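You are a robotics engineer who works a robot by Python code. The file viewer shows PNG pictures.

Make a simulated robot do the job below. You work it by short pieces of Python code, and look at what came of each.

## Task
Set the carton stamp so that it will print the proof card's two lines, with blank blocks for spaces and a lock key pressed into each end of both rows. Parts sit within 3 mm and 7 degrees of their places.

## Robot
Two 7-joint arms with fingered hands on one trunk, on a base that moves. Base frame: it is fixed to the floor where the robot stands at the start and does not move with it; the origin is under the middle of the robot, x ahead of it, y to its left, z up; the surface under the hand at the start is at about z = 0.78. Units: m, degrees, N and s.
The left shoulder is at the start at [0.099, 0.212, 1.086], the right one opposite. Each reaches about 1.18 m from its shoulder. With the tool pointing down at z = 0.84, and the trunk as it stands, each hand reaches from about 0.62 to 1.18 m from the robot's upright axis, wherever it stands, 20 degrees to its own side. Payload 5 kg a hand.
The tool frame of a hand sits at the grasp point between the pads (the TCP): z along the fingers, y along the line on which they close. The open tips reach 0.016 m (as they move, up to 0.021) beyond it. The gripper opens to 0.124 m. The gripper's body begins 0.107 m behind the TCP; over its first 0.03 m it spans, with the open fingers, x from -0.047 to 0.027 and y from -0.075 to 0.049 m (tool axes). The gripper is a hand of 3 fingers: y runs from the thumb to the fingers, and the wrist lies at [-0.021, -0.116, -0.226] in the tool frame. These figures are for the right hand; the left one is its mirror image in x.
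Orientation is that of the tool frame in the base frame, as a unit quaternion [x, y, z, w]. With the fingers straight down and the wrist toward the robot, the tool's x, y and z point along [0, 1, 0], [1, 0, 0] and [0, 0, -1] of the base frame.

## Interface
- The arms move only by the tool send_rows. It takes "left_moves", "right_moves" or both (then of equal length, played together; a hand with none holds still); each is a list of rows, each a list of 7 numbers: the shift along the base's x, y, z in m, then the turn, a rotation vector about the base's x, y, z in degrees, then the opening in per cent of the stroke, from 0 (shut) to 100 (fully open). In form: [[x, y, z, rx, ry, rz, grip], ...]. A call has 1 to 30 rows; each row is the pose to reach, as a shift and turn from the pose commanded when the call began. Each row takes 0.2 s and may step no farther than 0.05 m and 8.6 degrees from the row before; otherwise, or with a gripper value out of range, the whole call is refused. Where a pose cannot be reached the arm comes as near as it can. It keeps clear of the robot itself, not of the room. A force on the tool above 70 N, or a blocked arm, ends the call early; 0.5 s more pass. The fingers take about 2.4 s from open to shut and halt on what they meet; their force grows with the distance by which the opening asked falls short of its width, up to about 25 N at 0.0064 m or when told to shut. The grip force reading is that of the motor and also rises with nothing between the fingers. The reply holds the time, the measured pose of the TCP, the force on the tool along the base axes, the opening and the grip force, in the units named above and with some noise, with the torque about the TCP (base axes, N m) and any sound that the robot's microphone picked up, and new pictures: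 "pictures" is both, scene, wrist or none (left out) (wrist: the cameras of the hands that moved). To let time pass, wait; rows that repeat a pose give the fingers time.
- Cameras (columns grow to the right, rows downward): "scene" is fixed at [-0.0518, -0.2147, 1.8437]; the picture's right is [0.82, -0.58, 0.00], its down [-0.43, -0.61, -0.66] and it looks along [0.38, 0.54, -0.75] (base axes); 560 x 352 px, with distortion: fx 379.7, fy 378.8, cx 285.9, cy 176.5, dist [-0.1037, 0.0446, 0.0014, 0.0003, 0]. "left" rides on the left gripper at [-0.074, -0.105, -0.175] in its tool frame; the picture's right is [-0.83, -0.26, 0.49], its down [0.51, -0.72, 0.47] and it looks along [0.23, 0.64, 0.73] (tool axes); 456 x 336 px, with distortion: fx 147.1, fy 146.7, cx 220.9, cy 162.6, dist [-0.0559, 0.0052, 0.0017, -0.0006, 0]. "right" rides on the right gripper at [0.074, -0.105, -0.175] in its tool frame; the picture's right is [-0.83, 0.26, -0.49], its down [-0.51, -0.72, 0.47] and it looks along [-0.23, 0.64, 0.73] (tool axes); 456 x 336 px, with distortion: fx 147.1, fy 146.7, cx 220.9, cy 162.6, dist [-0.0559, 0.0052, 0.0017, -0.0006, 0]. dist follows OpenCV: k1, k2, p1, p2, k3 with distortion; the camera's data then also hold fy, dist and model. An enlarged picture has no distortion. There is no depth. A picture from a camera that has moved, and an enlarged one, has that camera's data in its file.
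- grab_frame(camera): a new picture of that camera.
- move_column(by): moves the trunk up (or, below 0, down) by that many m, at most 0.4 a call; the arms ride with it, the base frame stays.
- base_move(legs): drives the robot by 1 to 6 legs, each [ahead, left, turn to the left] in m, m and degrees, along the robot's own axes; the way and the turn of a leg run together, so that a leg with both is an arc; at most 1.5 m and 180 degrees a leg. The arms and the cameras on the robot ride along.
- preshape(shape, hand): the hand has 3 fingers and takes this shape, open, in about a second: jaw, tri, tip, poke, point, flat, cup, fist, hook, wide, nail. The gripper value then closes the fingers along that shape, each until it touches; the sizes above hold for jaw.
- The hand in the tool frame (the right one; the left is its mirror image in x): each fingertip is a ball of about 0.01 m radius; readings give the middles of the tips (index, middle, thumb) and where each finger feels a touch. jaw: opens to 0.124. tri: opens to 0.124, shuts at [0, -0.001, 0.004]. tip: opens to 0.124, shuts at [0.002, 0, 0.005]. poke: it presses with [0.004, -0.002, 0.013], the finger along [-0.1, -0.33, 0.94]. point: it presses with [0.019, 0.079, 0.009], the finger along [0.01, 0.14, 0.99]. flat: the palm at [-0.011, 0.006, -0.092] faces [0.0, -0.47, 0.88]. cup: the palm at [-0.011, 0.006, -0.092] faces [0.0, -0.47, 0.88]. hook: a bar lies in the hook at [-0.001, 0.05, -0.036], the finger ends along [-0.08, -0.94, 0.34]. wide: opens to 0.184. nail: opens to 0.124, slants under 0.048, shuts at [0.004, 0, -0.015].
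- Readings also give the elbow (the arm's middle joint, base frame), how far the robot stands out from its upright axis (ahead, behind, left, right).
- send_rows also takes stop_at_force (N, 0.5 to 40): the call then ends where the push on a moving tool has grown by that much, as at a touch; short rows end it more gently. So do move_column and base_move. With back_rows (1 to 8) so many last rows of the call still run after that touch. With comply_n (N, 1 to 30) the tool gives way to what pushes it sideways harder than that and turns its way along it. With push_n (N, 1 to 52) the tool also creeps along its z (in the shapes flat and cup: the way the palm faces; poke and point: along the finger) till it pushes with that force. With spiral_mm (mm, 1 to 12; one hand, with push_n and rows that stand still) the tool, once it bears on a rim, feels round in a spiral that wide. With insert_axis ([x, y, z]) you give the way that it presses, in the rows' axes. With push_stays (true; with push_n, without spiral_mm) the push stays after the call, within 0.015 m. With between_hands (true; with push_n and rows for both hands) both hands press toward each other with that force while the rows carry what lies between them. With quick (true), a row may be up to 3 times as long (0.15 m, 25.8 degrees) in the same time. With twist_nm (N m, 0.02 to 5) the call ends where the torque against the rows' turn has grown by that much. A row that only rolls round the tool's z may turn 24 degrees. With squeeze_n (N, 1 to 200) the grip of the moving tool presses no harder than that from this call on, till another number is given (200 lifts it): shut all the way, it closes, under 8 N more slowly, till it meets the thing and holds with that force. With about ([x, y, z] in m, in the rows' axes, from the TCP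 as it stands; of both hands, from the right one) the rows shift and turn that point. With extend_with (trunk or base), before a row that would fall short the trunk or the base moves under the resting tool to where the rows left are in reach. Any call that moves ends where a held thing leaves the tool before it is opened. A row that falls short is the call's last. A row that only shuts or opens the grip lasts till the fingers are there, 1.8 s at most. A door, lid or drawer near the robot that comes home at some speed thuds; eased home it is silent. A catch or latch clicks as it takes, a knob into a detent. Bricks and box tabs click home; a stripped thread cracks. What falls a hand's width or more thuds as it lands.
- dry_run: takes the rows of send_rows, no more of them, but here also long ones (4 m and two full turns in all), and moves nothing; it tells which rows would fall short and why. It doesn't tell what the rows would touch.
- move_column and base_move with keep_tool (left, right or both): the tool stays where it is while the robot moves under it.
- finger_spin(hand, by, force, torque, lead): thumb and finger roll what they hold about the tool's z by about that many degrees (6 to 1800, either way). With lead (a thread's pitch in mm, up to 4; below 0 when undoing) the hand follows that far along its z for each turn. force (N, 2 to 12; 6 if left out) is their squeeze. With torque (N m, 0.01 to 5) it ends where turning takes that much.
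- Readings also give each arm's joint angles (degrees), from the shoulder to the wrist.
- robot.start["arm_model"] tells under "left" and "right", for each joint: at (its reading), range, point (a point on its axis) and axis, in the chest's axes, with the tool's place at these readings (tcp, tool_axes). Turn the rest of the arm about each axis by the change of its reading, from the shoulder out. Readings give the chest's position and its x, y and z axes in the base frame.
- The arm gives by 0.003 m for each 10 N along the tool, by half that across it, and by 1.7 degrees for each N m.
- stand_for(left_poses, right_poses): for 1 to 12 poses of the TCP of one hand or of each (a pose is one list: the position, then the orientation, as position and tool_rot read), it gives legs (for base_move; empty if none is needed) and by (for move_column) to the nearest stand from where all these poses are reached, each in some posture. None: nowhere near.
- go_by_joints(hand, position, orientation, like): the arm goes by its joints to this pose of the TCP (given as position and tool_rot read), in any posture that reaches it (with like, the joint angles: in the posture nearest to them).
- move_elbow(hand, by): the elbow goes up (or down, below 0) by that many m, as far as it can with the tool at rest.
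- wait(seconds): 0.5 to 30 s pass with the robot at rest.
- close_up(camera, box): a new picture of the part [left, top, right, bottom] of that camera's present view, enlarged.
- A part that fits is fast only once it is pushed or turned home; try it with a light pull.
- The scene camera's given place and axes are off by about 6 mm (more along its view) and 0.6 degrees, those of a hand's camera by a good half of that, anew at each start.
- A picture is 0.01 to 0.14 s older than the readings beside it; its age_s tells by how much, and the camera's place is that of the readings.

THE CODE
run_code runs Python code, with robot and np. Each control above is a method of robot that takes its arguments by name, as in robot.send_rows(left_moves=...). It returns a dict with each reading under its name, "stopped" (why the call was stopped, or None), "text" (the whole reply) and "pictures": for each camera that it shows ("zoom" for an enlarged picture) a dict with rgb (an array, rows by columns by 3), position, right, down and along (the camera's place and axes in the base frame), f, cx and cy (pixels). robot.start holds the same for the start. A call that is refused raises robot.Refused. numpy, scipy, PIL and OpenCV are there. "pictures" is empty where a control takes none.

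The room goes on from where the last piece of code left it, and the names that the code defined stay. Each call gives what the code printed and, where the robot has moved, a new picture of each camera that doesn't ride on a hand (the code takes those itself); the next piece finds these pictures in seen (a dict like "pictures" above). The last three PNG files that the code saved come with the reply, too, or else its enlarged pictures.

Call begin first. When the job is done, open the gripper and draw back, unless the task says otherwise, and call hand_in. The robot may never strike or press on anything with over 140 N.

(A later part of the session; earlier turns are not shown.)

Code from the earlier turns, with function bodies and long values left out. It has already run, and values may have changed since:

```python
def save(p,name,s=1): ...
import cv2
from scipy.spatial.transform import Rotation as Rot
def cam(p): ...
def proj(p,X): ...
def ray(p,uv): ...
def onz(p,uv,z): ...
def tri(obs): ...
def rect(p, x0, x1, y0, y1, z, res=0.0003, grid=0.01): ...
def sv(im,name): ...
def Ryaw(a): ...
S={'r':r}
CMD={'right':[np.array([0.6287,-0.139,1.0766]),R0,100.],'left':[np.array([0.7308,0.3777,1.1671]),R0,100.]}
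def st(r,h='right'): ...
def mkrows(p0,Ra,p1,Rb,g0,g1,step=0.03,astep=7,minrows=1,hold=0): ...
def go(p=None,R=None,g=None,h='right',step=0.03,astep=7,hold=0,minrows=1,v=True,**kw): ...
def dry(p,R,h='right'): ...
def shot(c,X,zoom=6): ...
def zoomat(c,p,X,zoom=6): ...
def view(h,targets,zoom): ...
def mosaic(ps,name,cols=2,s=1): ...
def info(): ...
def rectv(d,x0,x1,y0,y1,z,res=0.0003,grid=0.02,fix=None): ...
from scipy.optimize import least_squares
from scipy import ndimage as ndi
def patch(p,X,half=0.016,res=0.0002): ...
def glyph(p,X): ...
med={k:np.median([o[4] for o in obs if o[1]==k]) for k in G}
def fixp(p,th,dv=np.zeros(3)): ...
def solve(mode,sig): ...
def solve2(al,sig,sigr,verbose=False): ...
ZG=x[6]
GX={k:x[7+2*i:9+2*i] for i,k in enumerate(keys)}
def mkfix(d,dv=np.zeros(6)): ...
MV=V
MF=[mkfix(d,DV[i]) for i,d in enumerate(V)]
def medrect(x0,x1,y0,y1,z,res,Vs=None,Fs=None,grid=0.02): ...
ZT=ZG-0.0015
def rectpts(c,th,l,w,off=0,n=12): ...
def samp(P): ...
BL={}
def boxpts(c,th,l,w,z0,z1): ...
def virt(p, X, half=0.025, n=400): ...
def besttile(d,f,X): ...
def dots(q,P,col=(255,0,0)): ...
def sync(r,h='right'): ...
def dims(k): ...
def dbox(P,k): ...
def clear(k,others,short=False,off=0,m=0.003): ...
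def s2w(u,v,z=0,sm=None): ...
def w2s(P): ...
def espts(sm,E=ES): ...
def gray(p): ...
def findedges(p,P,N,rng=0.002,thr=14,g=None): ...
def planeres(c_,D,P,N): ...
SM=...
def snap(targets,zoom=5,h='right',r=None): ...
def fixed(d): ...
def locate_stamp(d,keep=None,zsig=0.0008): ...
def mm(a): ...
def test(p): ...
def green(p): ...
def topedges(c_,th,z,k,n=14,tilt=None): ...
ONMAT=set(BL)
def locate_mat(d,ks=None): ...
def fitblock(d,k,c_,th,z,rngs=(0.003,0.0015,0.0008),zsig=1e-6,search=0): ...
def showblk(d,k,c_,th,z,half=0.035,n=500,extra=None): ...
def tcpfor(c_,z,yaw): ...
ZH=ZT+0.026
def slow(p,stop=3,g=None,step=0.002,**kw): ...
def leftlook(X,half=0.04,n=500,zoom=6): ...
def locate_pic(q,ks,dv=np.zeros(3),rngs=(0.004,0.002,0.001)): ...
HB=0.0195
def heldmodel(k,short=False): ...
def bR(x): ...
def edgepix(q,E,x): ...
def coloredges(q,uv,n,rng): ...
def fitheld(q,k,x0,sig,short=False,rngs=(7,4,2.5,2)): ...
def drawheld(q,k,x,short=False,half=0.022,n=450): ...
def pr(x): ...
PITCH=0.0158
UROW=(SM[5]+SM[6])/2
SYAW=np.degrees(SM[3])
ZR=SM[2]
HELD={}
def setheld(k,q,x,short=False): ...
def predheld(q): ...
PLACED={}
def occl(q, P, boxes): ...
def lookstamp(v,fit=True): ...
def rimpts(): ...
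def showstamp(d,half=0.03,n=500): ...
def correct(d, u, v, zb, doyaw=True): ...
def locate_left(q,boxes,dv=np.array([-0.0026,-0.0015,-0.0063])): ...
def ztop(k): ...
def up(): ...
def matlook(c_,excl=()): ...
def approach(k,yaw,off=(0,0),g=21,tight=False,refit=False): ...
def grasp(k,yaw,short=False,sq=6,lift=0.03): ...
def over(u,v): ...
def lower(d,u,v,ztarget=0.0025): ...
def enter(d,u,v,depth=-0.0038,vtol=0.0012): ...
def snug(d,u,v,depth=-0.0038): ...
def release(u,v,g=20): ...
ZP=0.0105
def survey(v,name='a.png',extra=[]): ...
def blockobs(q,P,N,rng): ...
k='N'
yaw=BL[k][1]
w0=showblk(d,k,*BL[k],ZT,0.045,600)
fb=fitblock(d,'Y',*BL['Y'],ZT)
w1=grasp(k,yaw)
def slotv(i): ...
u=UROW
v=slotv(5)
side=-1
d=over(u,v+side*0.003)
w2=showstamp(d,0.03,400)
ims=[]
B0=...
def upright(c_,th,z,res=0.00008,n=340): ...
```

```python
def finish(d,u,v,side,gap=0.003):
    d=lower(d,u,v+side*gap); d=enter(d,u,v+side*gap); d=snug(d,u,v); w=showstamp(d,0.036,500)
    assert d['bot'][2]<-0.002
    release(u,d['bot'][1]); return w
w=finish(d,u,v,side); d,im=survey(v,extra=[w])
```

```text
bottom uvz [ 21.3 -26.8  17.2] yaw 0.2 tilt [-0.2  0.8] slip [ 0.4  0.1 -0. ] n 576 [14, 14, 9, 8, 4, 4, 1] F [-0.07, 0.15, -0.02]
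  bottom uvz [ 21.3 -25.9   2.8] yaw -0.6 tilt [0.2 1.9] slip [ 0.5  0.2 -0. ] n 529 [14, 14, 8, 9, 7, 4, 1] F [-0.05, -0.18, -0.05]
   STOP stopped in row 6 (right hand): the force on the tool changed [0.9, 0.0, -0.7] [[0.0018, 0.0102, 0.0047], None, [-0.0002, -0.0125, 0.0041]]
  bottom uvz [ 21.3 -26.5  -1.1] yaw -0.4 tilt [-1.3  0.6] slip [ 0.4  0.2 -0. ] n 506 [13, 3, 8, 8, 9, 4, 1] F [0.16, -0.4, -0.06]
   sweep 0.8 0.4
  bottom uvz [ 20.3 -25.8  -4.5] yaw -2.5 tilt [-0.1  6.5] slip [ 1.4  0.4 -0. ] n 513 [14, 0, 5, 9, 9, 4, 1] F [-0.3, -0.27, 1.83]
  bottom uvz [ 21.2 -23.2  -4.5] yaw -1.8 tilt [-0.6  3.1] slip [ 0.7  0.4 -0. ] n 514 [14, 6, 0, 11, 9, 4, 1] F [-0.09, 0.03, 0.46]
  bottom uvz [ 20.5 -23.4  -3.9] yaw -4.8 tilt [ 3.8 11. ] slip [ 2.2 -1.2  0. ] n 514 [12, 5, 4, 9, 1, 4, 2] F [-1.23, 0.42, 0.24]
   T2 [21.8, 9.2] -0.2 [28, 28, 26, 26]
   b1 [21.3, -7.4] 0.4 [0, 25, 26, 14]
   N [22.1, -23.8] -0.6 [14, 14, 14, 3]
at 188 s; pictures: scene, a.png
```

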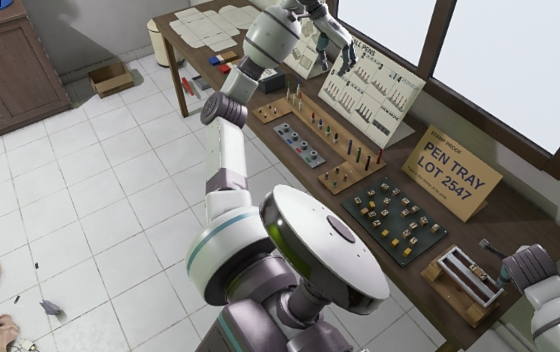

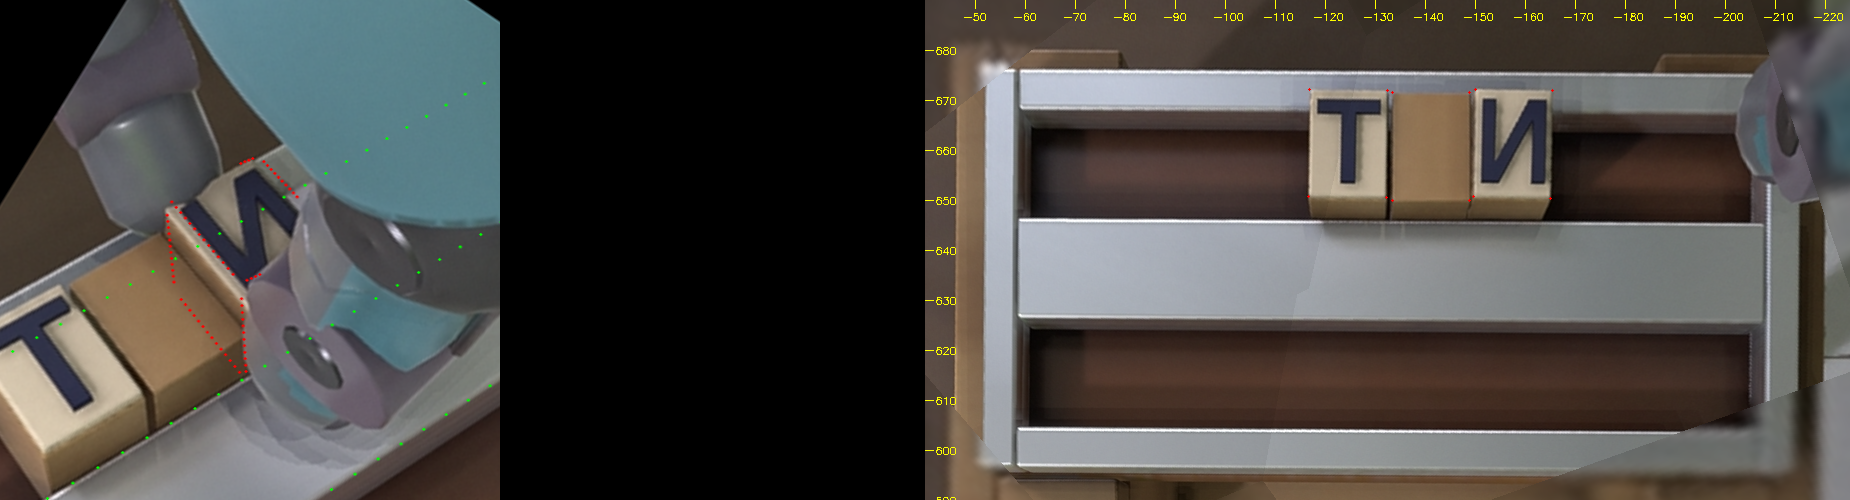

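```python
def fitheld(q,k,x0,sig,short=False,rngs=(7,4,2.5,2),keep=None):
    green(q); E=heldmodel(k,short); x=np.array(x0,float); sc=np.array([1e-3]*3+[3,3,3])
    if keep is not None: E=E[keep(bR(x).apply(E[:,:3])+x[:3])]
    for rng in rngs:
        uv,n=edgepix(q,E,x); ok,U=coloredges(q,uv,n,rng)
        def res(y):
            a,b=edgepix(q,E,y); return np.r_[((U-a)*b).sum(1)[ok],(y-x0)/sig]
        s=least_squares(lambda y:(lambda r:np.r_[np.sign(r[:-6])*np.sqrt(0.49*np.log1p(r[:-6]**2/0.49)),r[-6:]])(res(y)),x,x_scale=sc); x=s.x
    e=res(x)[:-6]; idx=E[ok,6]
    return x,[(int(((idx==i)&(np.abs(e)<1)).sum()),round(float(np.median(e[idx==i])),1) if (idx==i).any() else None) for i in range(7)]
def lookstamp(v,fit=True):
    yv=s2w(0,v)[1]
    d=snap([[0.638,min(yv+0.012,-0.075),0.875]]+([[0.638,min(yv+0.075,-0.075),0.872]] if yv<-0.115 else [[0.62,yv-0.05,0.872]]),5)
    q=fixed(d)(d['z'][0]); boxes=[boxpts(c_,th,*dims(kk),ZR,ZR+0.012) for kk,(c_,th) in PLACED.items()]; nb=list(boxes)
    if HELD:
        x=predheld(q); boxes.append(boxpts(x[:2],x[3],*dims(HELD['k']),max(ZR,x[2]-HB),x[2]))
    locate_stamp(d,lambda q,P:occl(q,P,boxes))
    if HELD and fit:
        q=besttile(d,fixed(d),x[:3]); x0=predheld(q)
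        front=[B for B in nb if B[:,1].mean()>x0[1]+0.005 or B[:,0].mean()<x0[0]-0.02]
        keep=lambda P:occl(q,P,front)&(P[:,2]>ZR+0.0003)
        x,e=fitheld(q,HELD['k'],x0,np.array([.0003,.0003,1e-4,1,0.7,0.4]),rngs=(4,2.5,2),keep=keep); d.update(x=x,x0=x0,e=e,q=q)
        d['bot']=w2s(x[:3]+bR(x).apply([0,0,-HB]))
        print('  bot',mm(d['bot']),'yaw',round(x[3]-SYAW,1),'tilt',x[4:].round(1),'slip',mm(x[:3]-x0[:3])[:2],'n',d['nin'],[a for a,b in e],'F',np.round(d['r']['right_mean force'],1))
        if d['bot'][2]>0.012: setheld(HELD['k'],q,x)
    return d
def putdown(c_,th,g):
    k=HELD['k']; p0,Ra,_=CMD['right']
    d=snap([p0],5); x=predheld(fixed(d)(d['z'][0])); dth=th-(x[3]+HELD['dth']); dth=(dth+180)%360-180
    Rb=Rot.from_euler('z',dth,degrees=True)*Ra; rel=Rot.from_euler('z',dth,degrees=True).apply(x[:3]-d['avg'])
    tgt=lambda dz:np.r_[c_,ztop(k)+dz]-rel
    go([p0[0],p0[1],max(p0[2],ZH+0.02)],v=False); r=go(tgt(0.04),Rb,v=False); assert np.linalg.norm(CMD['right'][0]-tgt(0.04))<1e-6
    go(tgt(0.008),step=0.008,v=False)
    d=matlook(c_); x=predheld(fixed(d)(d['z'][0])); e=x[:3]-np.r_[c_,ztop(k)+0.0004]; S['bias']=d['tcp']-CMD['right'][0]
    r=slow(CMD['right'][0]-e,2,step=0.001)
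    d=matlook(c_); x=predheld(fixed(d)(d['z'][0])); print('   put: height',mm(x[2]-ztop(k)),mm(x[:2]),round(x[3]+HELD['dth'],1),d['nin'],r['right_joint angles'])
    if x[2]-ztop(k)>0.0015: go(CMD['right'][0]-[0,0,x[2]-ztop(k)-0.0004],v=False)
    BL[k]=[x[:2],x[3]+HELD['dth']]; go(g=g,hold=2,v=False); HELD.clear()
    go(CMD['right'][0]+[0,0,0.01],step=0.004,v=False); go(CMD['right'][0]+[0,0,0.02],v=False)
    go(CMD['right'][0]+CMD['right'][1].apply([-0.025,0.01,0]),v=False)
    d=matlook(c_); fb=fitblock(d,k,*BL[k],ztop(k),search=0.003); print('   now',k,mm(fb[0]),round(fb[1],1),fb[3],d['nin'])
    assert min(fb[3][0]+fb[3][1],fb[3][2]+fb[3][3])>=10
    BL[k]=[fb[0],fb[1]]; ONMAT.add(k); return showblk(d,k,*fb[:3],0.04,400)
k='R'; yaw=BL[k][1]+90
d=approach(k,yaw,g=19); w0=showblk(d,k,*BL[k],ZT,0.04,400)
w1=grasp(k,yaw,short=True)
w2=putdown(np.array([0.642,0.142]),-35,17)
mosaic([w0,w1,w2],'a.png',3)
```

```text
R hover err [ 2.4 -4.2  1.1] dv [-0.4 -1.9  0.8] 122 j [136.5, 3.9, -102.3, 95.3, -119.3, 72.3, -92.5] elb [0.5753, -0.2089, 1.149]
   down err [-0.1  0.3 -1. ] 134 None [[0.0022, 0.0227, 0.0063], [0.0006, -0.0233, 0.0038]]
   down err [ 0.   0.2 -1. ] 124
   held: w 0.0106 5.6 tool [ 0.6 -1.5  3.3] dyaw 4.0 moved [-0.8 -0.1] [14, 14, 12, 12, 8, 4, 0] 79
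   put: height 0.3 [642.1 142.2] -34.9 227 [135.2, 26.2, -104.6, 116.4, -116.9, 49.8, -128.4]
   now R [642.  142.2] -36.7 [14, 11, 4, 14] 259
at 213 s; pictures: scene, a.png
```

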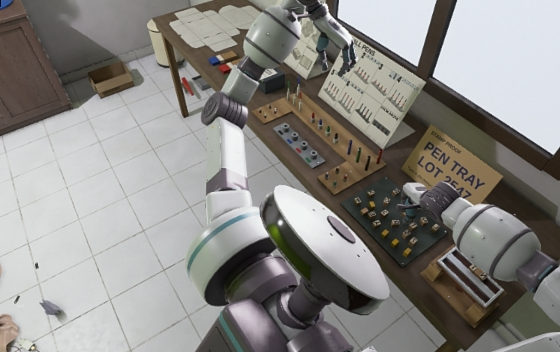

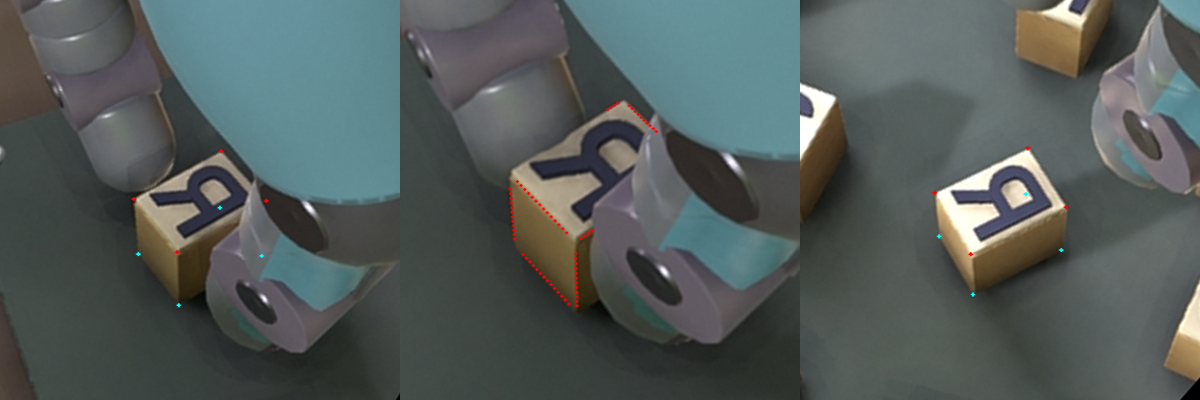

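```python
def go(p=None,R=None,g=None,h='right',step=0.03,astep=7,hold=0,minrows=1,v=True,**kw):
    p0,Ra,g0=CMD[h]
    p=p0 if p is None else np.array(p,float); R=Ra if R is None else R; g=g0 if g is None else g
    rows=mkrows(p0,Ra,p,R,g0,g,step,astep,minrows,hold)
    assert len(rows)<=30,len(rows)
    r=robot.send_rows(**{h+'_moves':rows},**kw); S['r']=r
    CMD[h]=[p,R,g]
    err=np.linalg.norm(np.array(r[h+'_position'])-p); ae=np.degrees((Rot.from_quat(r[h+'_tool_rot'])*R.inv()).magnitude())
    if r['stopped'] or err>0.009 or ae>3:
        CMD[h]=[np.array(r[h+'_position']),Rot.from_quat(r[h+'_tool_rot']),g]
        print('!! ',r['stopped'],'err',round(err,4),ae); print(r['text']); raise RuntimeError('move fell short')
    if v: print(st(r,h))
    return r
def resync(d): CMD['right'][0]=d['vis'].copy()
def pick(k,yaw=None,short=False,**kw):
    yaw=BL[k][1] if yaw is None else yaw
    d=approach(k,yaw,**kw); resync(d); w0=showblk(d,k,*BL[k],ztop(k),0.04,400); w1=grasp(k,yaw,short); return [w0,w1]
def place(row,v,side,gap=0.003):
    u=row*UROW; S['sb']=np.zeros(3); d=over(u,v+side*gap); resync(d); S['sb']=np.zeros(3)
    assert abs(d['x'][4])<4 and abs(d['x'][5])<4
    return finish(d,u,v,side,gap)
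ws=pick('R'); w=place(1,slotv(2),1); d,im=survey(slotv(2),None)
mosaic(ws+[w],'a.png',3); sv(im,'b.png')
```

```text
R hover err [ 2.4 -1.2 -0.2] dv [-0.5  1.   0.3] 281 j [144.0, 5.7, -108.0, 108.8, -103.8, 97.0, -42.0] elb [0.5614, -0.2237, 1.2067]
   down err [-0.   0.3  0.8] 227 None [[0.0017, 0.0234, 0.0047], [-0.0004, -0.0234, 0.0032]]
   down err [-1.  -0.6 -0.3] 220
   held: w 0.0193 6.4 tool [1.6 1.3 4.8] dyaw 1.9 moved [ 0.7 -0.7] [14, 14, 12, 12, 2, 1, 1] 154
  bot [23.1 27.6 15.8] yaw 0.1 tilt [-0.3 -0.2] slip [-0.1  0.2] n 470 [14, 13, 12, 12, 5, 4, 0] F [ 0. -0. -0.]
  bot [22.4 26.8 16. ] yaw 0.4 tilt [-0.2 -0.1] slip [-0.1 -0. ] n 496 [14, 14, 12, 12, 6, 4, 0] F [0.4 0.1 0. ]
  bot [21.2 27.4  2.4] yaw 0.1 tilt [-0.3 -0.1] slip [ 0. -0.] n 539 [14, 14, 11, 12, 5, 4, 0] F [-0.2 -0.4  0.3]
  bot [22.4 25.7 -4.1] yaw -0.5 tilt [-0.2  0. ] slip [0.1 0.1] n 457 [14, 0, 10, 10, 2, 4, 0] F [ 0.1 -0.3 -0.3]
  bot [21.6 24.3 -3.4] yaw 1.0 tilt [-0.5 -0. ] slip [0.  0.1] n 506 [8, 0, 10, 7, 8, 4, 2] F [ 0.1  0.  -0.2]
  bot [21.6 24.3 -3.3] yaw 1.0 tilt [-0.6 -0. ] slip [-0.   0.1] n 521 [11, 0, 10, 7, 5, 4, 1] F [-0.   0.1 -0.2]
  bot [21.4 22.8 -4.9] yaw 1.5 tilt [-0.3 -0. ] slip [-0.1  0.1] n 490 [9, 0, 9, 7, 6, 4, 1] F [1.  0.1 1. ]
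   R [21.4, 23.7] -0.2 [14, 13, 14, 0]
   T2 [21.9, 9.5] -1.9 [13, 21, 2, 0]
   b1 [21.5, -7.8] -1.6 [13, 26, 0, 24]
at 247 s; pictures: scene, a.png, b.png
```

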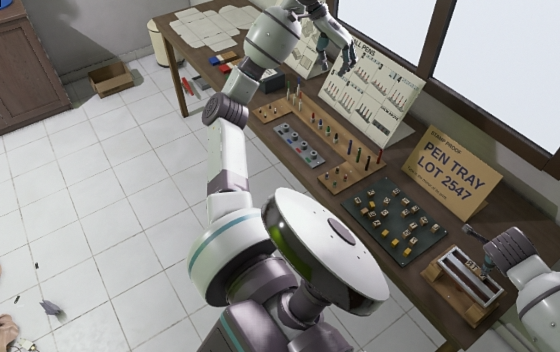

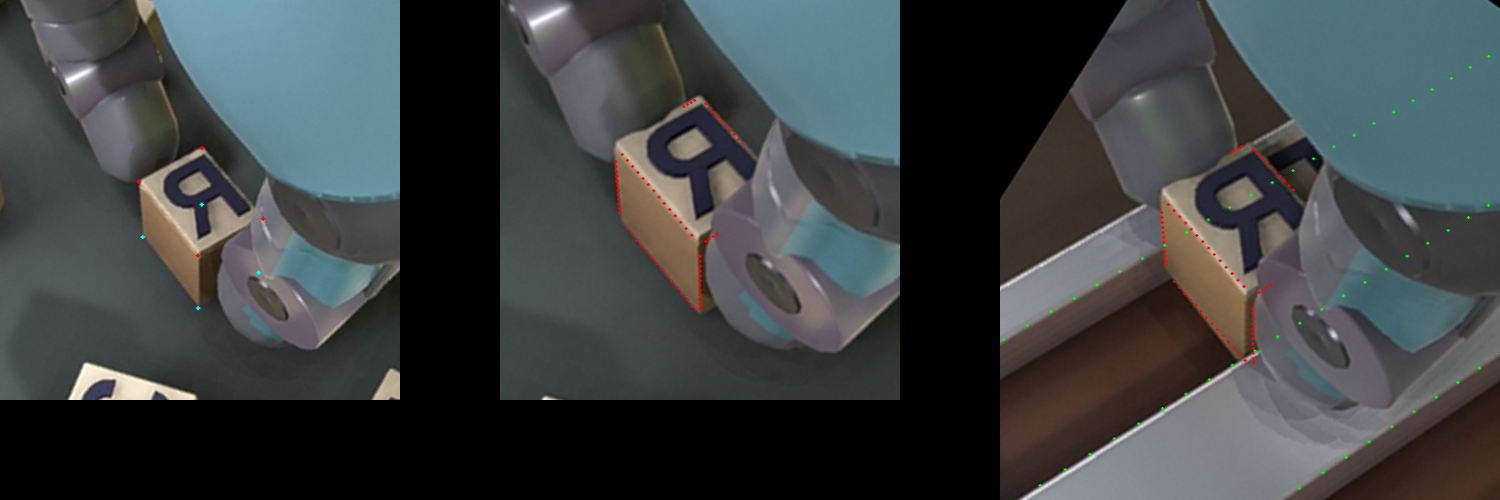

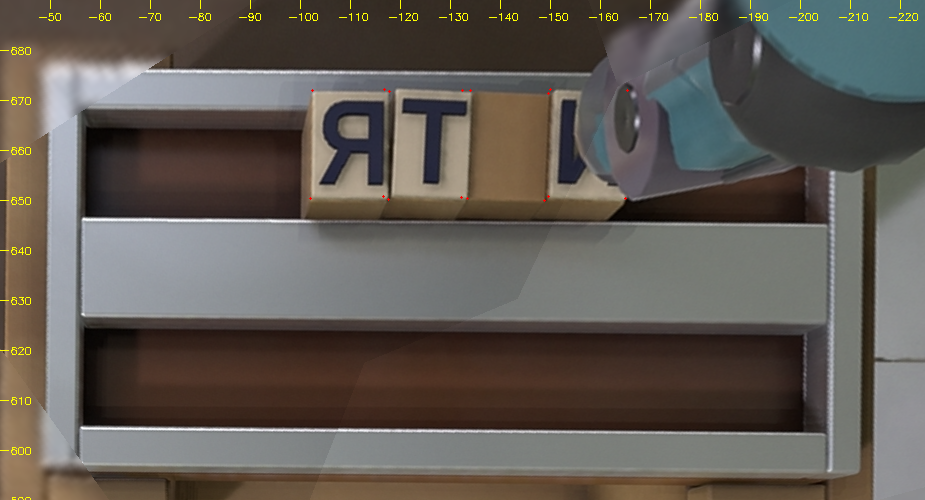

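```python
B0={'R':((721.,272.),-77.8),'Y':((732.3,182.3),91.0),'2':((725.6,92.7),69.2),'L':((734.3,51.8),1.1),'N':((705.2,184.),-63.),'P':((698.4,151.1),-0.1),'T1':((680.5,99.4),-4.8),'T2':((689.4,48.4),-7.3),'O':((681.1,223.1),21.2),'5':((641.,92.1),-1.6),'7':((638.,59.5),4.6),'4':((600.,281.1),-102.8),'E':((600.8,211.1),-16.),'A':((588.6,176.),-12.2)}
GOFF={k:Rot.from_euler('z',-th,degrees=True).apply(np.r_[GX[k]-np.array(c_)/1000,0])[:2] for k,(c_,th) in B0.items()}
def topsurvey(name='b.png',pose=(0.725,-0.21,0.95)):
    up(); go(pose,Ryaw(0),v=False)
    d=snap([[0.645,-0.08,0.88],[0.645,-0.135,0.88],[0.645,-0.19,0.88]],4)
    boxes=[boxpts(c_,th,*dims(kk),ZR,ZR+0.012) for kk,(c_,th) in PLACED.items()]
    locate_stamp(d,lambda q,P:occl(q,P,boxes)); resync(d); out={}
    for k,(c_,th) in PLACED.items():
        z=ZR+ZP+0.0005+(ztop(k)-ZT); q=besttile(d,fixed(d),np.r_[c_,z])
        if k in GOFF:
            g=glyph(q,np.r_[c_+GOFF[k],z+0.0015])
            if g is None: out[k]=None; continue
            PLACED[k]=[g[0][:2]-GOFF[k],SYAW]; out[k]=round(g[1]/med[k],2)
        else:
            green(q); f=q['_rgb']; vs=np.arange(-0.012,0.0121,0.0001); s0=w2s(np.r_[c_,z]); us=np.linspace(-0.007,0.007,9)
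            uv=proj(q,s2w(s0[0]+us[:,None],s0[1]+vs[None],z-ZR)); prof=np.stack([ndi.map_coordinates(f[...,i],[uv[...,1],uv[...,0]],order=1).mean(0) for i in range(3)],-1)
            ref=prof[100:141].mean(0); dd=np.linalg.norm(prof/prof.sum(1)[:,None]-ref/ref.sum(),axis=1)*8+np.abs(prof.sum(1)/ref.sum()-1)*2.5
            hi=120+np.argmax(dd[120:]>0.35); lo=120-np.argmax(dd[120::-1]>0.35); out[k]=('w',round((hi-lo)*0.1,1))
            if abs((hi-lo)*0.0001-dims(k)[1])<0.0015: PLACED[k]=[s2w(np.sign(s0[0])*UROW,s0[1]+(vs[hi]+vs[lo])/2)[:2],SYAW]
    for row in (1,-1):
        L=sorted([(mm(w2s(np.r_[c_,0])[:2]).tolist(),k) for k,(c_,th) in PLACED.items() if np.sign(w2s(np.r_[c_,0])[0])==row],key=lambda t:-t[0][1])
        if L: print('  ',[(k,*a,out[k]) for a,k in L],'pitch',(-np.diff([a[1] for a,k in L])).round(1))
    im=rectv(d,0.59,0.69,-0.225,-0.04,ZR+ZP+0.0005,0.00016,0.01,fixed(d))
    for k,(c_,th) in PLACED.items():
        for P in boxpts(c_,th,*dims(k),0,0)[:4]: cv2.circle(im,(int(round((-0.04-P[1])/0.00016)),int(round((0.69-P[0])/0.00016))),1,(255,0,0),-1)
    sv(im,name); return d
d=topsurvey()
```

```text
[('R', 21.1, 23.8, np.float64(1.02)), ('T2', 22.1, 7.1, np.float64(1.07)), ('b1', 21.5, -7.8, ('w', np.float64(12.9))), ('N', 21.8, -24.1, np.float64(0.96))] pitch [16.7 14.9 16.3]
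at 249 s; pictures: scene, b.png
```

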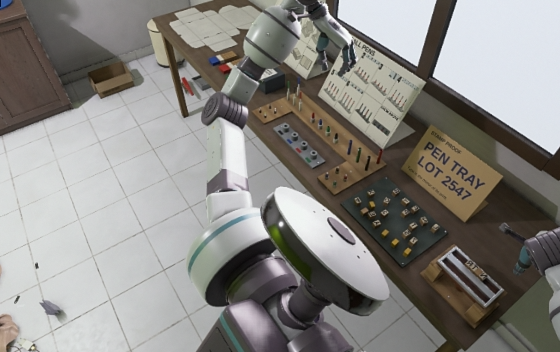

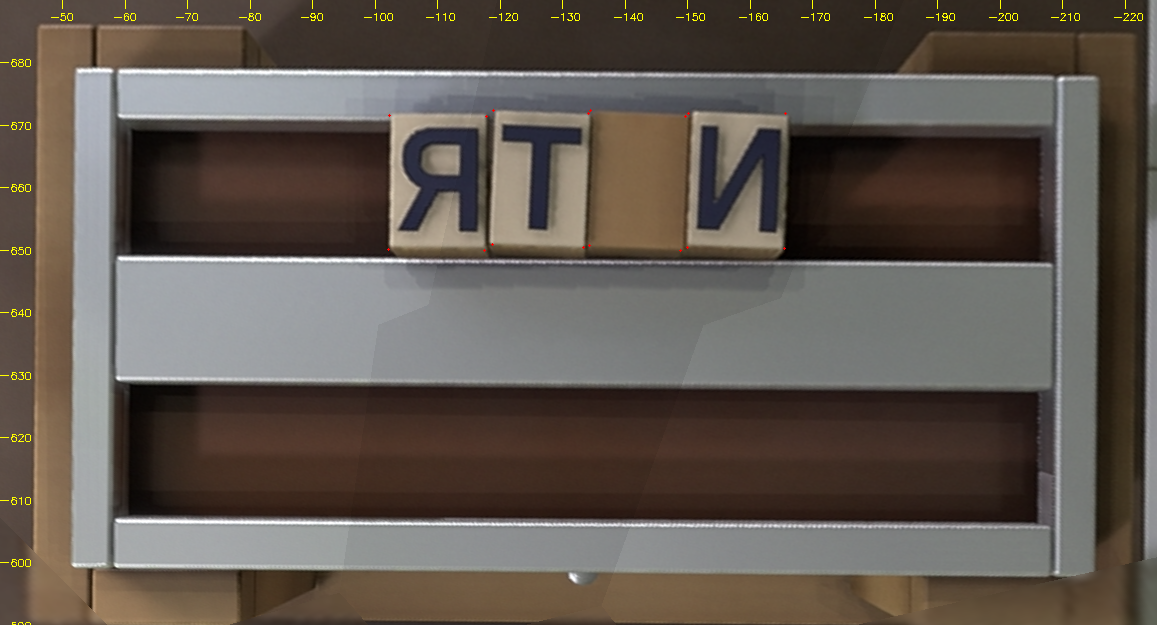

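```python
ws=pick('A'); w=place(1,slotv(1),1); d=topsurvey()
mosaic(ws+[w],'a.png',3)
```

```text
A hover err [ 0.4 -0.3 -1.4] dv [ 1.3 -0.9  0.6] 178 j [144.8, 6.4, -104.9, 118.2, -111.8, 91.4, -55.2] elb [0.5637, -0.2296, 1.198]
   down err [ 3.  -1.1 -0.8] 154 None [[0.002, 0.0223, 0.0051], [0.0001, -0.024, 0.0036]]
   down err [0.2 0.6 0.1] 163
   held: w 0.015 6.0 tool [ 0.7 -0.5  3.5] dyaw 2.0 moved [0.5 0.3] [13, 14, 12, 4, 9, 4, 0] 234
  bot [19.7 45.1 19.9] yaw 0.0 tilt [-0.1  0. ] slip [0.1 0.1] n 240 [14, 14, 11, 7, 10, 4, 0] F [-0.3  0.2  0.1]
  bot [22.2 42.  21. ] yaw -0.1 tilt [-0.2  0.1] slip [0. 0.] n 255 [14, 14, 12, 6, 10, 4, 0] F [ 0.1  0.2 -0.1]
  bot [19.8 42.7  1.4] yaw 0.1 tilt [-0.8  0.2] slip [-0.2 -0.1] n 561 [14, 14, 12, 3, 10, 4, 0] F [-0.4 -0.1  0.3]
  bot [22.1 40.9  0.9] yaw 0.2 tilt [-0.2  0.3] slip [0.1 0.1] n 329 [14, 14, 1, 3, 8, 0, 0] F [-2.1 -0.1  0.1]
  bot [20.5 44.   3.6] yaw 0.0 tilt [-1.   0.4] slip [-0.6  0. ] n 542 [14, 14, 11, 3, 5, 4, 0] F [-0.2 -0.2  0. ]
  bot [21.  40.2  0.1] yaw -0.4 tilt [-0.8  0.5] slip [-0.7  0.1] n 404 [14, 0, 11, 4, 3, 0, 0] F [-2.1  0.3 -0.1]
   STOP stopped in row 4 (right hand): the force on the tool changed [-1.3, -0.4, 0.0] [[0.0017, 0.0112, 0.0063], None, [-0.0003, -0.0108, 0.0059]]
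  bot [22.3 44.1 -0.1] yaw 0.4 tilt [-0.   0.3] slip [0.3 0.4] n 540 [14, 0, 4, 8, 9, 0, 0] F [-2.3 -0.3  0.4]
   sweep -1.2 -0.4
  bot [22.7 43.9 -3.6] yaw -0.1 tilt [0.  0.3] slip [0.  0.2] n 237 [14, 0, 1, 3, 9, 4, 0] F [-0.6 -0.5  2.3]
  bot [23.  38.5 -5.5] yaw 0.2 tilt [0.4 0.3] slip [0.3 0.4] n 228 [14, 0, 0, 3, 8, 4, 0] F [0.3 1.8 2.8]
  bot [20.  40.  -2.1] yaw -0.5 tilt [-0.5  0.3] slip [-0.1 -0.1] n 465 [12, 0, 4, 4, 7, 4, 0] F [ 0.4  0.  -0.4]
  bot [20.6 39.4 -3.1] yaw -1.0 tilt [-0.9  0.4] slip [-0.2 -0.1] n 556 [10, 0, 10, 4, 4, 4, 0] F [-0.3  0.3  2.8]
   [('A', 22.2, 37.6, np.float64(0.98)), ('R', 21.5, 21.9, np.float64(1.04)), ('T2', 22.0, 5.6, np.float64(1.07)), ('b1', 21.5, -7.8, ('w', np.float64(12.4))), ('N', 21.8, -25.7, np.float64(0.97))] pitch [15.7 16.3 13.4 17.9]
at 289 s; pictures: scene, b.png, a.png
```

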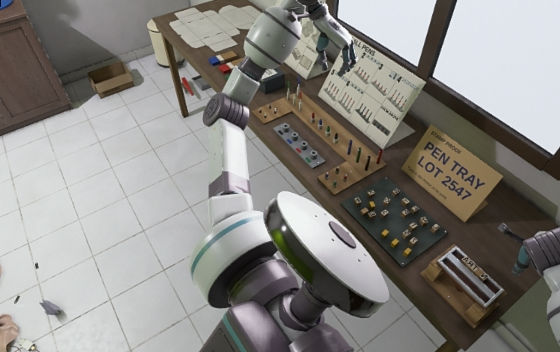

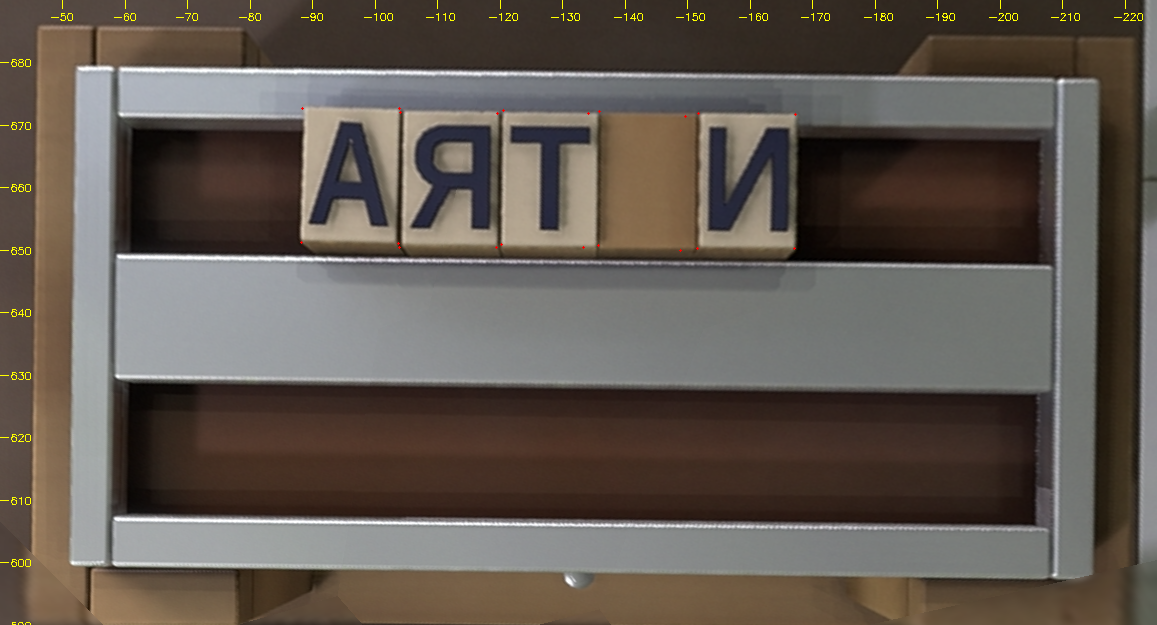

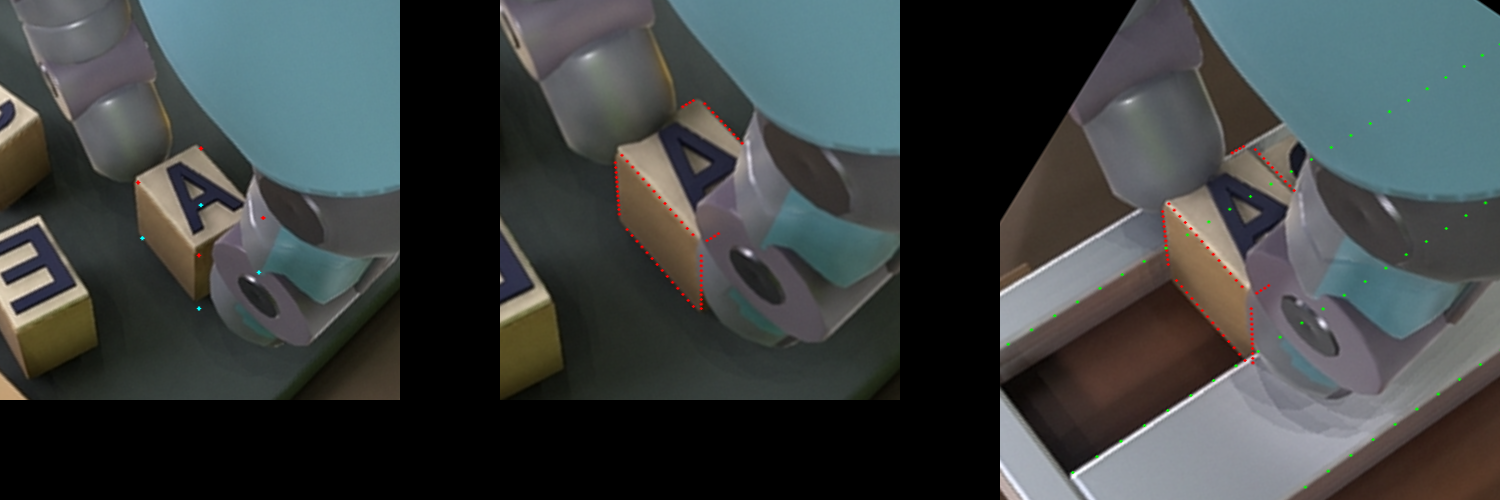

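```python
PLACED['b1'][0]=(PLACED['T2'][0]+PLACED['N'][0])/2
def coarse(qs,P,N,gk,keeps=None,R=0.004,lo=-25,hi=40):
    gx=np.arange(-R,R+1e-9,0.0005); O=np.stack(np.meshgrid(gx,gx,[0]),-1).reshape(-1,1,3); sc=np.zeros(len(O))
    for i,q in enumerate(qs):
        uv=proj(q,P); H,W=q[gk].shape; m=(uv[:,0]>20)&(uv[:,0]<W-20)&(uv[:,1]>20)&(uv[:,1]<H-20)
        if keeps is not None: m&=keeps[i]
        if not m.any(): continue
        sm=lambda X:(lambda uv:ndi.map_coordinates(q[gk],[uv[...,1],uv[...,0]],order=1))(proj(q,X))
        sc+=np.clip(sm(P[m]-O-N[m]*0.0005)-sm(P[m]-O+N[m]*0.0005),lo,hi).sum(1)
    sc*=np.exp(-0.5*(np.linalg.norm(O[:,0],axis=1)/0.008)**2)
    return O[sc.argmax(),0]
def fixed(d):
    f=mkfix(d)
    def g(p):
        q=f(p); q['position']=q['position']+d['dv']
        if 'dr' in d: q['right'],q['down'],q['along']=Rot.from_rotvec(d['dr']).apply(cam(q)[1])
        return q
    return g
def locate(d,P,N,gk,obsf,keep=None,zsig=0.0007,rsig=0.0012):
    d['dv']=np.zeros(3); d['dr']=np.zeros(3)
    for p in d['z']: gray(p); green(p)
    qs=[fixed(d)(p) for p in d['z']]; c0=qs[0]['position'].copy()
    keeps=[keep(q,P) if keep else np.ones(len(P),bool) for q in qs]
    x=np.r_[coarse(qs,P,N,gk,keeps),0,0,0]
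    for rng in [0.0013,0.0009,0.0006]:
        d['dv']=x[:3]; d['dr']=x[3:]; Ds,Ps,Ns=[],[],[]
        for p,kp in zip(d['z'],keeps):
            q=fixed(d)(p); ok,X=obsf(q,P,N,rng); ok&=kp
            Ds.append(Rot.from_rotvec(-x[3:]).apply(X[ok]-q['position']) if ok.any() else np.zeros((0,3))); Ps.append(P[ok]); Ns.append(N[ok])
        D,Pp,Nn=map(np.concatenate,(Ds,Ps,Ns))
        def res(y):
            e=planeres(c0+y[:3],Rot.from_rotvec(y[3:]).apply(D),Pp,Nn)/0.00012
            return np.r_[0.35*np.sign(e)*np.sqrt(2.25*np.log1p(e*e/2.25)),y/np.array([0.001,0.001,zsig,rsig,rsig,rsig])]
        x=least_squares(res,x,x_scale=0.001).x
    d['dv']=x[:3]; d['dr']=x[3:]; c1=c0+x[:3]
    d['vis']=c1+Rot.from_rotvec(x[3:]).apply(d['avg']-c0)
    d['nin']=int((np.abs(planeres(c1,Rot.from_rotvec(x[3:]).apply(D),Pp,Nn))<0.0002).sum()); LOG.append(d); del LOG[:-40]
    return x[:3]
LOG=[]
def locate_stamp(d,keep=None):
    P,N=espts(SM); return locate(d,P,N,'_g',lambda q,P,N,rng:findedges(q,P,N,rng)[:2],keep)
def locate_mat(d,ks=None):
    PN=[topedges(BL[k][0],BL[k][1],ztop(k),k) for k in (ks or ONMAT)]
    return locate(d,np.concatenate([a for a,b in PN]),np.concatenate([b for a,b in PN]),'_G',blockobs,zsig=0.0005,rsig=0.0008)
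for p in [s2w(0.022,0.045,0.045),s2w(0.022,0.046,0.042),s2w(0.023,0.046,0.042),s2w(0.023,0.045,0.040),s2w(0.022,0.045,0.042),s2w(0.022,0.045,0.040)]:
    r=go(p,Ryaw(-2),v=False); d=lookstamp(0.045); c_=CMD['right'][0]
    print('tcp',mm(d['tcp']-c_),'cam',mm(d['camtcp']-c_),'vis',mm(d['vis']-c_),np.degrees(d['dr']).round(2),d['nin'])
print(r['right_joint angles'],r['right_elbow'],r['robot x, y, heading'],r['chest position'])
```

```text
tcp [ 1.  -0.7 -0.1] cam [ 3.1 -1.8 -1.9] vis [ 0.4 -1.2 -0.8] [-0.02  0.08 -0.06] 578
tcp [ 1.5 -1.9  1.7] cam [ 1.9 -1.   0. ] vis [ 0.5 -1.7 -0.1] [-0.06  0.11  0.13] 574
tcp [ 0.5 -2.  -0.9] cam [ 2.  -3.  -0.1] vis [ 0.4 -2.7  0. ] [-0.04  0.05 -0.01] 562
tcp [ 1.6 -1.1 -0. ] cam [ 2.  -2.3  0.9] vis [ 1.1 -2.5 -0.1] [0.03 0.03 0.04] 576
tcp [ 0.7 -1.8  0.4] cam [ 1.3 -1.8 -0.8] vis [ 0.2 -2.6 -0.1] [-0.05  0.08  0.02] 559
tcp [ 0.8 -1.8  0.6] cam [ 1.4 -1.7 -0.3] vis [-0.4 -1.6 -0.2] [-0.    0.07  0.07] 571
[148.2, 46.7, -101.9, 129.5, -114.6, 80.6, -92.3] [0.4373, -0.535, 1.173] [0.0032, -0.0007, 0.0] [0.0896, -0.0003, 1.0707]
at 296 s; pictures: scene, 735_zoom.png, 739_zoom.png, 740_zoom.png
```

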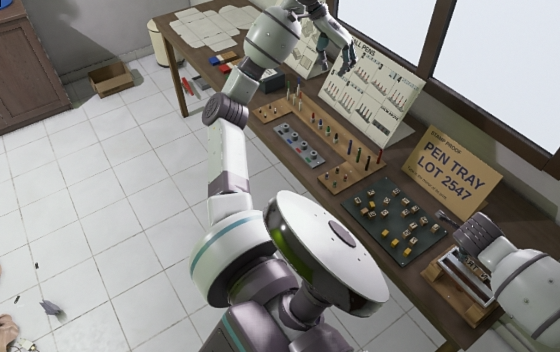

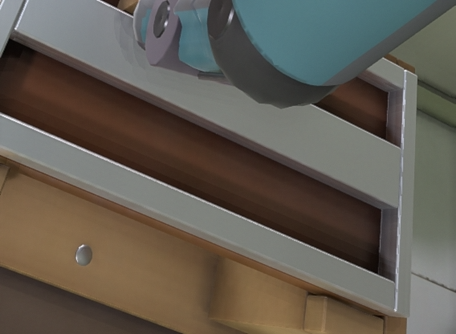

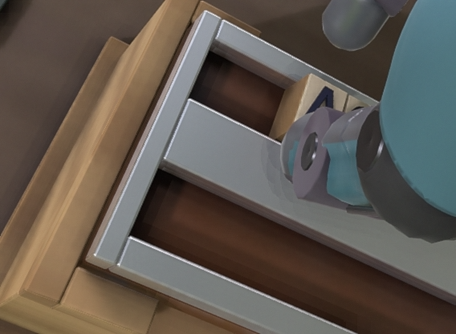

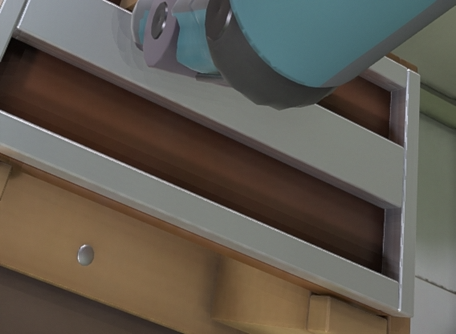

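```python
print(clear('Y',ONMAT,True))
ws=pick('Y',BL['Y'][1]-90,short=True,g=18); w=putdown(np.array([0.640,0.142]),30,17)
mosaic(ws+[w],'a.png',3)
```

```text
[(np.float64(15.4), 'P'), (np.float64(24.9), 'F')]
Y hover err [ 1.2 -2.9  0.7] dv [ 0.  -0.8 -0. ] 200 j [139.6, 11.4, -103.2, 102.1, -118.1, 78.3, -84.1] elb [0.5722, -0.2704, 1.1565]
   down err [-0.3 -0.2 -0.1] 168 None [[0.0016, 0.0206, 0.0051], [-0.0004, -0.0221, 0.0039]]
   held: w 0.0095 6.3 tool [ 1.2 -0.3  4.3] dyaw 4.1 moved [-0.   0.1] [14, 14, 12, 12, 5, 4, 0] 209
   put: height 1.2 [640.6 142.5] 30.3 150 [146.3, 0.0, -110.1, 100.5, -87.8, 102.6, -20.9]
   now Y [641.1 143. ] 27.2 [13, 14, 14, 14] 190
at 320 s; pictures: scene, a.png
```

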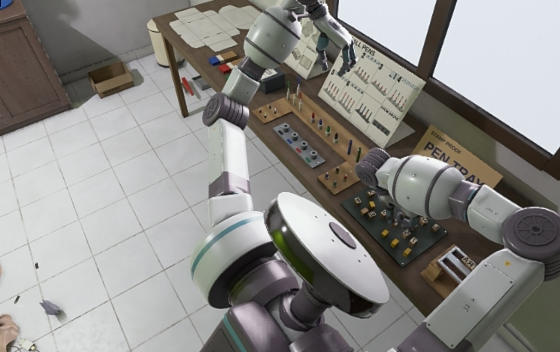

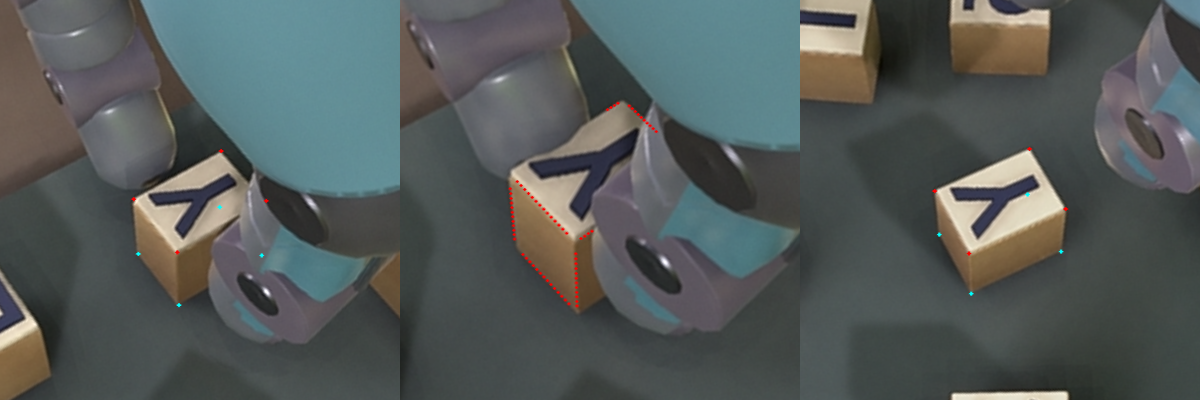

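```python
ws=pick('Y'); w=place(1,0.0542,1); d=topsurvey()
mosaic(ws+[w],'a.png',3)
for k in ['E','P','k1','b2']: print(k,'long',clear(k,ONMAT,m=0.002),'short',clear(k,ONMAT,True,m=0.002))
for off in [0.001,0.002,0.003]: print(off,clear('E',ONMAT,off=off,m=0.002))
```

```text
Y hover err [ 3.1 -0.5 -0.1] dv [1.4 0.2 0.6] 283 j [141.5, 22.6, -103.2, 119.8, -120.5, 66.2, -100.2] elb [0.5491, -0.3619, 1.1553]
   down err [-0.9 -0.   0.8] 187 None [[0.0013, 0.0235, 0.0054], [-0.0001, -0.0238, 0.004]]
   down err [-0.1  0.8 -0. ] 174
   held: w 0.0174 5.4 tool [0.9 1.5 4.3] dyaw 2.5 moved [2.7 1.1] [14, 14, 12, 11, 10, 4, 0] 140
  bot [21.6 57.4 18.3] yaw -2.2 tilt [0.4 0.3] slip [0.  0.5] n 626 [14, 14, 12, 11, 10, 4, 1] F [ 0.1 -0.   0.1]
  bot [21.4 57.2 18.2] yaw -0.1 tilt [0.3 0.3] slip [-0.1 -0.1] n 594 [14, 14, 12, 12, 10, 4, 1] F [-0.  -0.3  0.2]
  bot [21.7 58.2  1.4] yaw -0.1 tilt [0.2 0.3] slip [-0. -0.] n 606 [14, 14, 12, 12, 10, 4, 0] F [-0.1 -0.2  0.1]
  bot [21.3 57.3 -3.1] yaw -0.2 tilt [-0.   0.3] slip [ 0.  -0.1] n 574 [14, 0, 10, 8, 8, 4, 0] F [-0.2  0.2  0. ]
  bot [21.1 53.9 -3.4] yaw 1.0 tilt [-0.3  0.3] slip [-0.2 -0.1] n 577 [14, 0, 10, 8, 8, 4, 0] F [-0.3  0.   0.2]
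   [('Y', 21.8, 53.5, np.float64(1.1)), ('A', 21.9, 37.5, np.float64(0.99)), ('R', 21.4, 22.0, np.float64(1.04)), ('T2', 22.0, 5.7, np.float64(1.07)), ('b1', 21.9, -10.0, ('w', np.float64(12.9))), ('N', 21.8, -25.6, np.float64(0.95))] pitch [16.  15.5 16.3 15.7 15.6]
E long [(np.float64(-1.5), '3'), (np.float64(1.5), 'b2')] short [(np.float64(-5.2), 'b2'), (np.float64(22.3), '3')]
P long [(np.float64(-4.0), 'F'), (np.float64(31.1), '3')] short [(np.float64(23.7), 'F'), (np.float64(15.9), 'T1')]
k1 long [(np.float64(6.4), 'K'), (np.float64(-1.3), 'E')] short [(np.float64(1.8), 'b2'), (np.float64(12.6), 'O')]
b2 long [(np.float64(-3.6), 'k1'), (np.float64(17.7), 'E')] short [(np.float64(5.7), '4'), (np.float64(-8.5), 'E')]
0.001 [(np.float64(-0.9), '3'), (np.float64(0.6), 'b2')]
0.002 [(np.float64(-0.3), '3'), (np.float64(-0.4), 'b2')]
0.003 [(np.float64(0.5), '3'), (np.float64(-1.4), 'b2')]
at 352 s; pictures: scene, b.png, a.png
```

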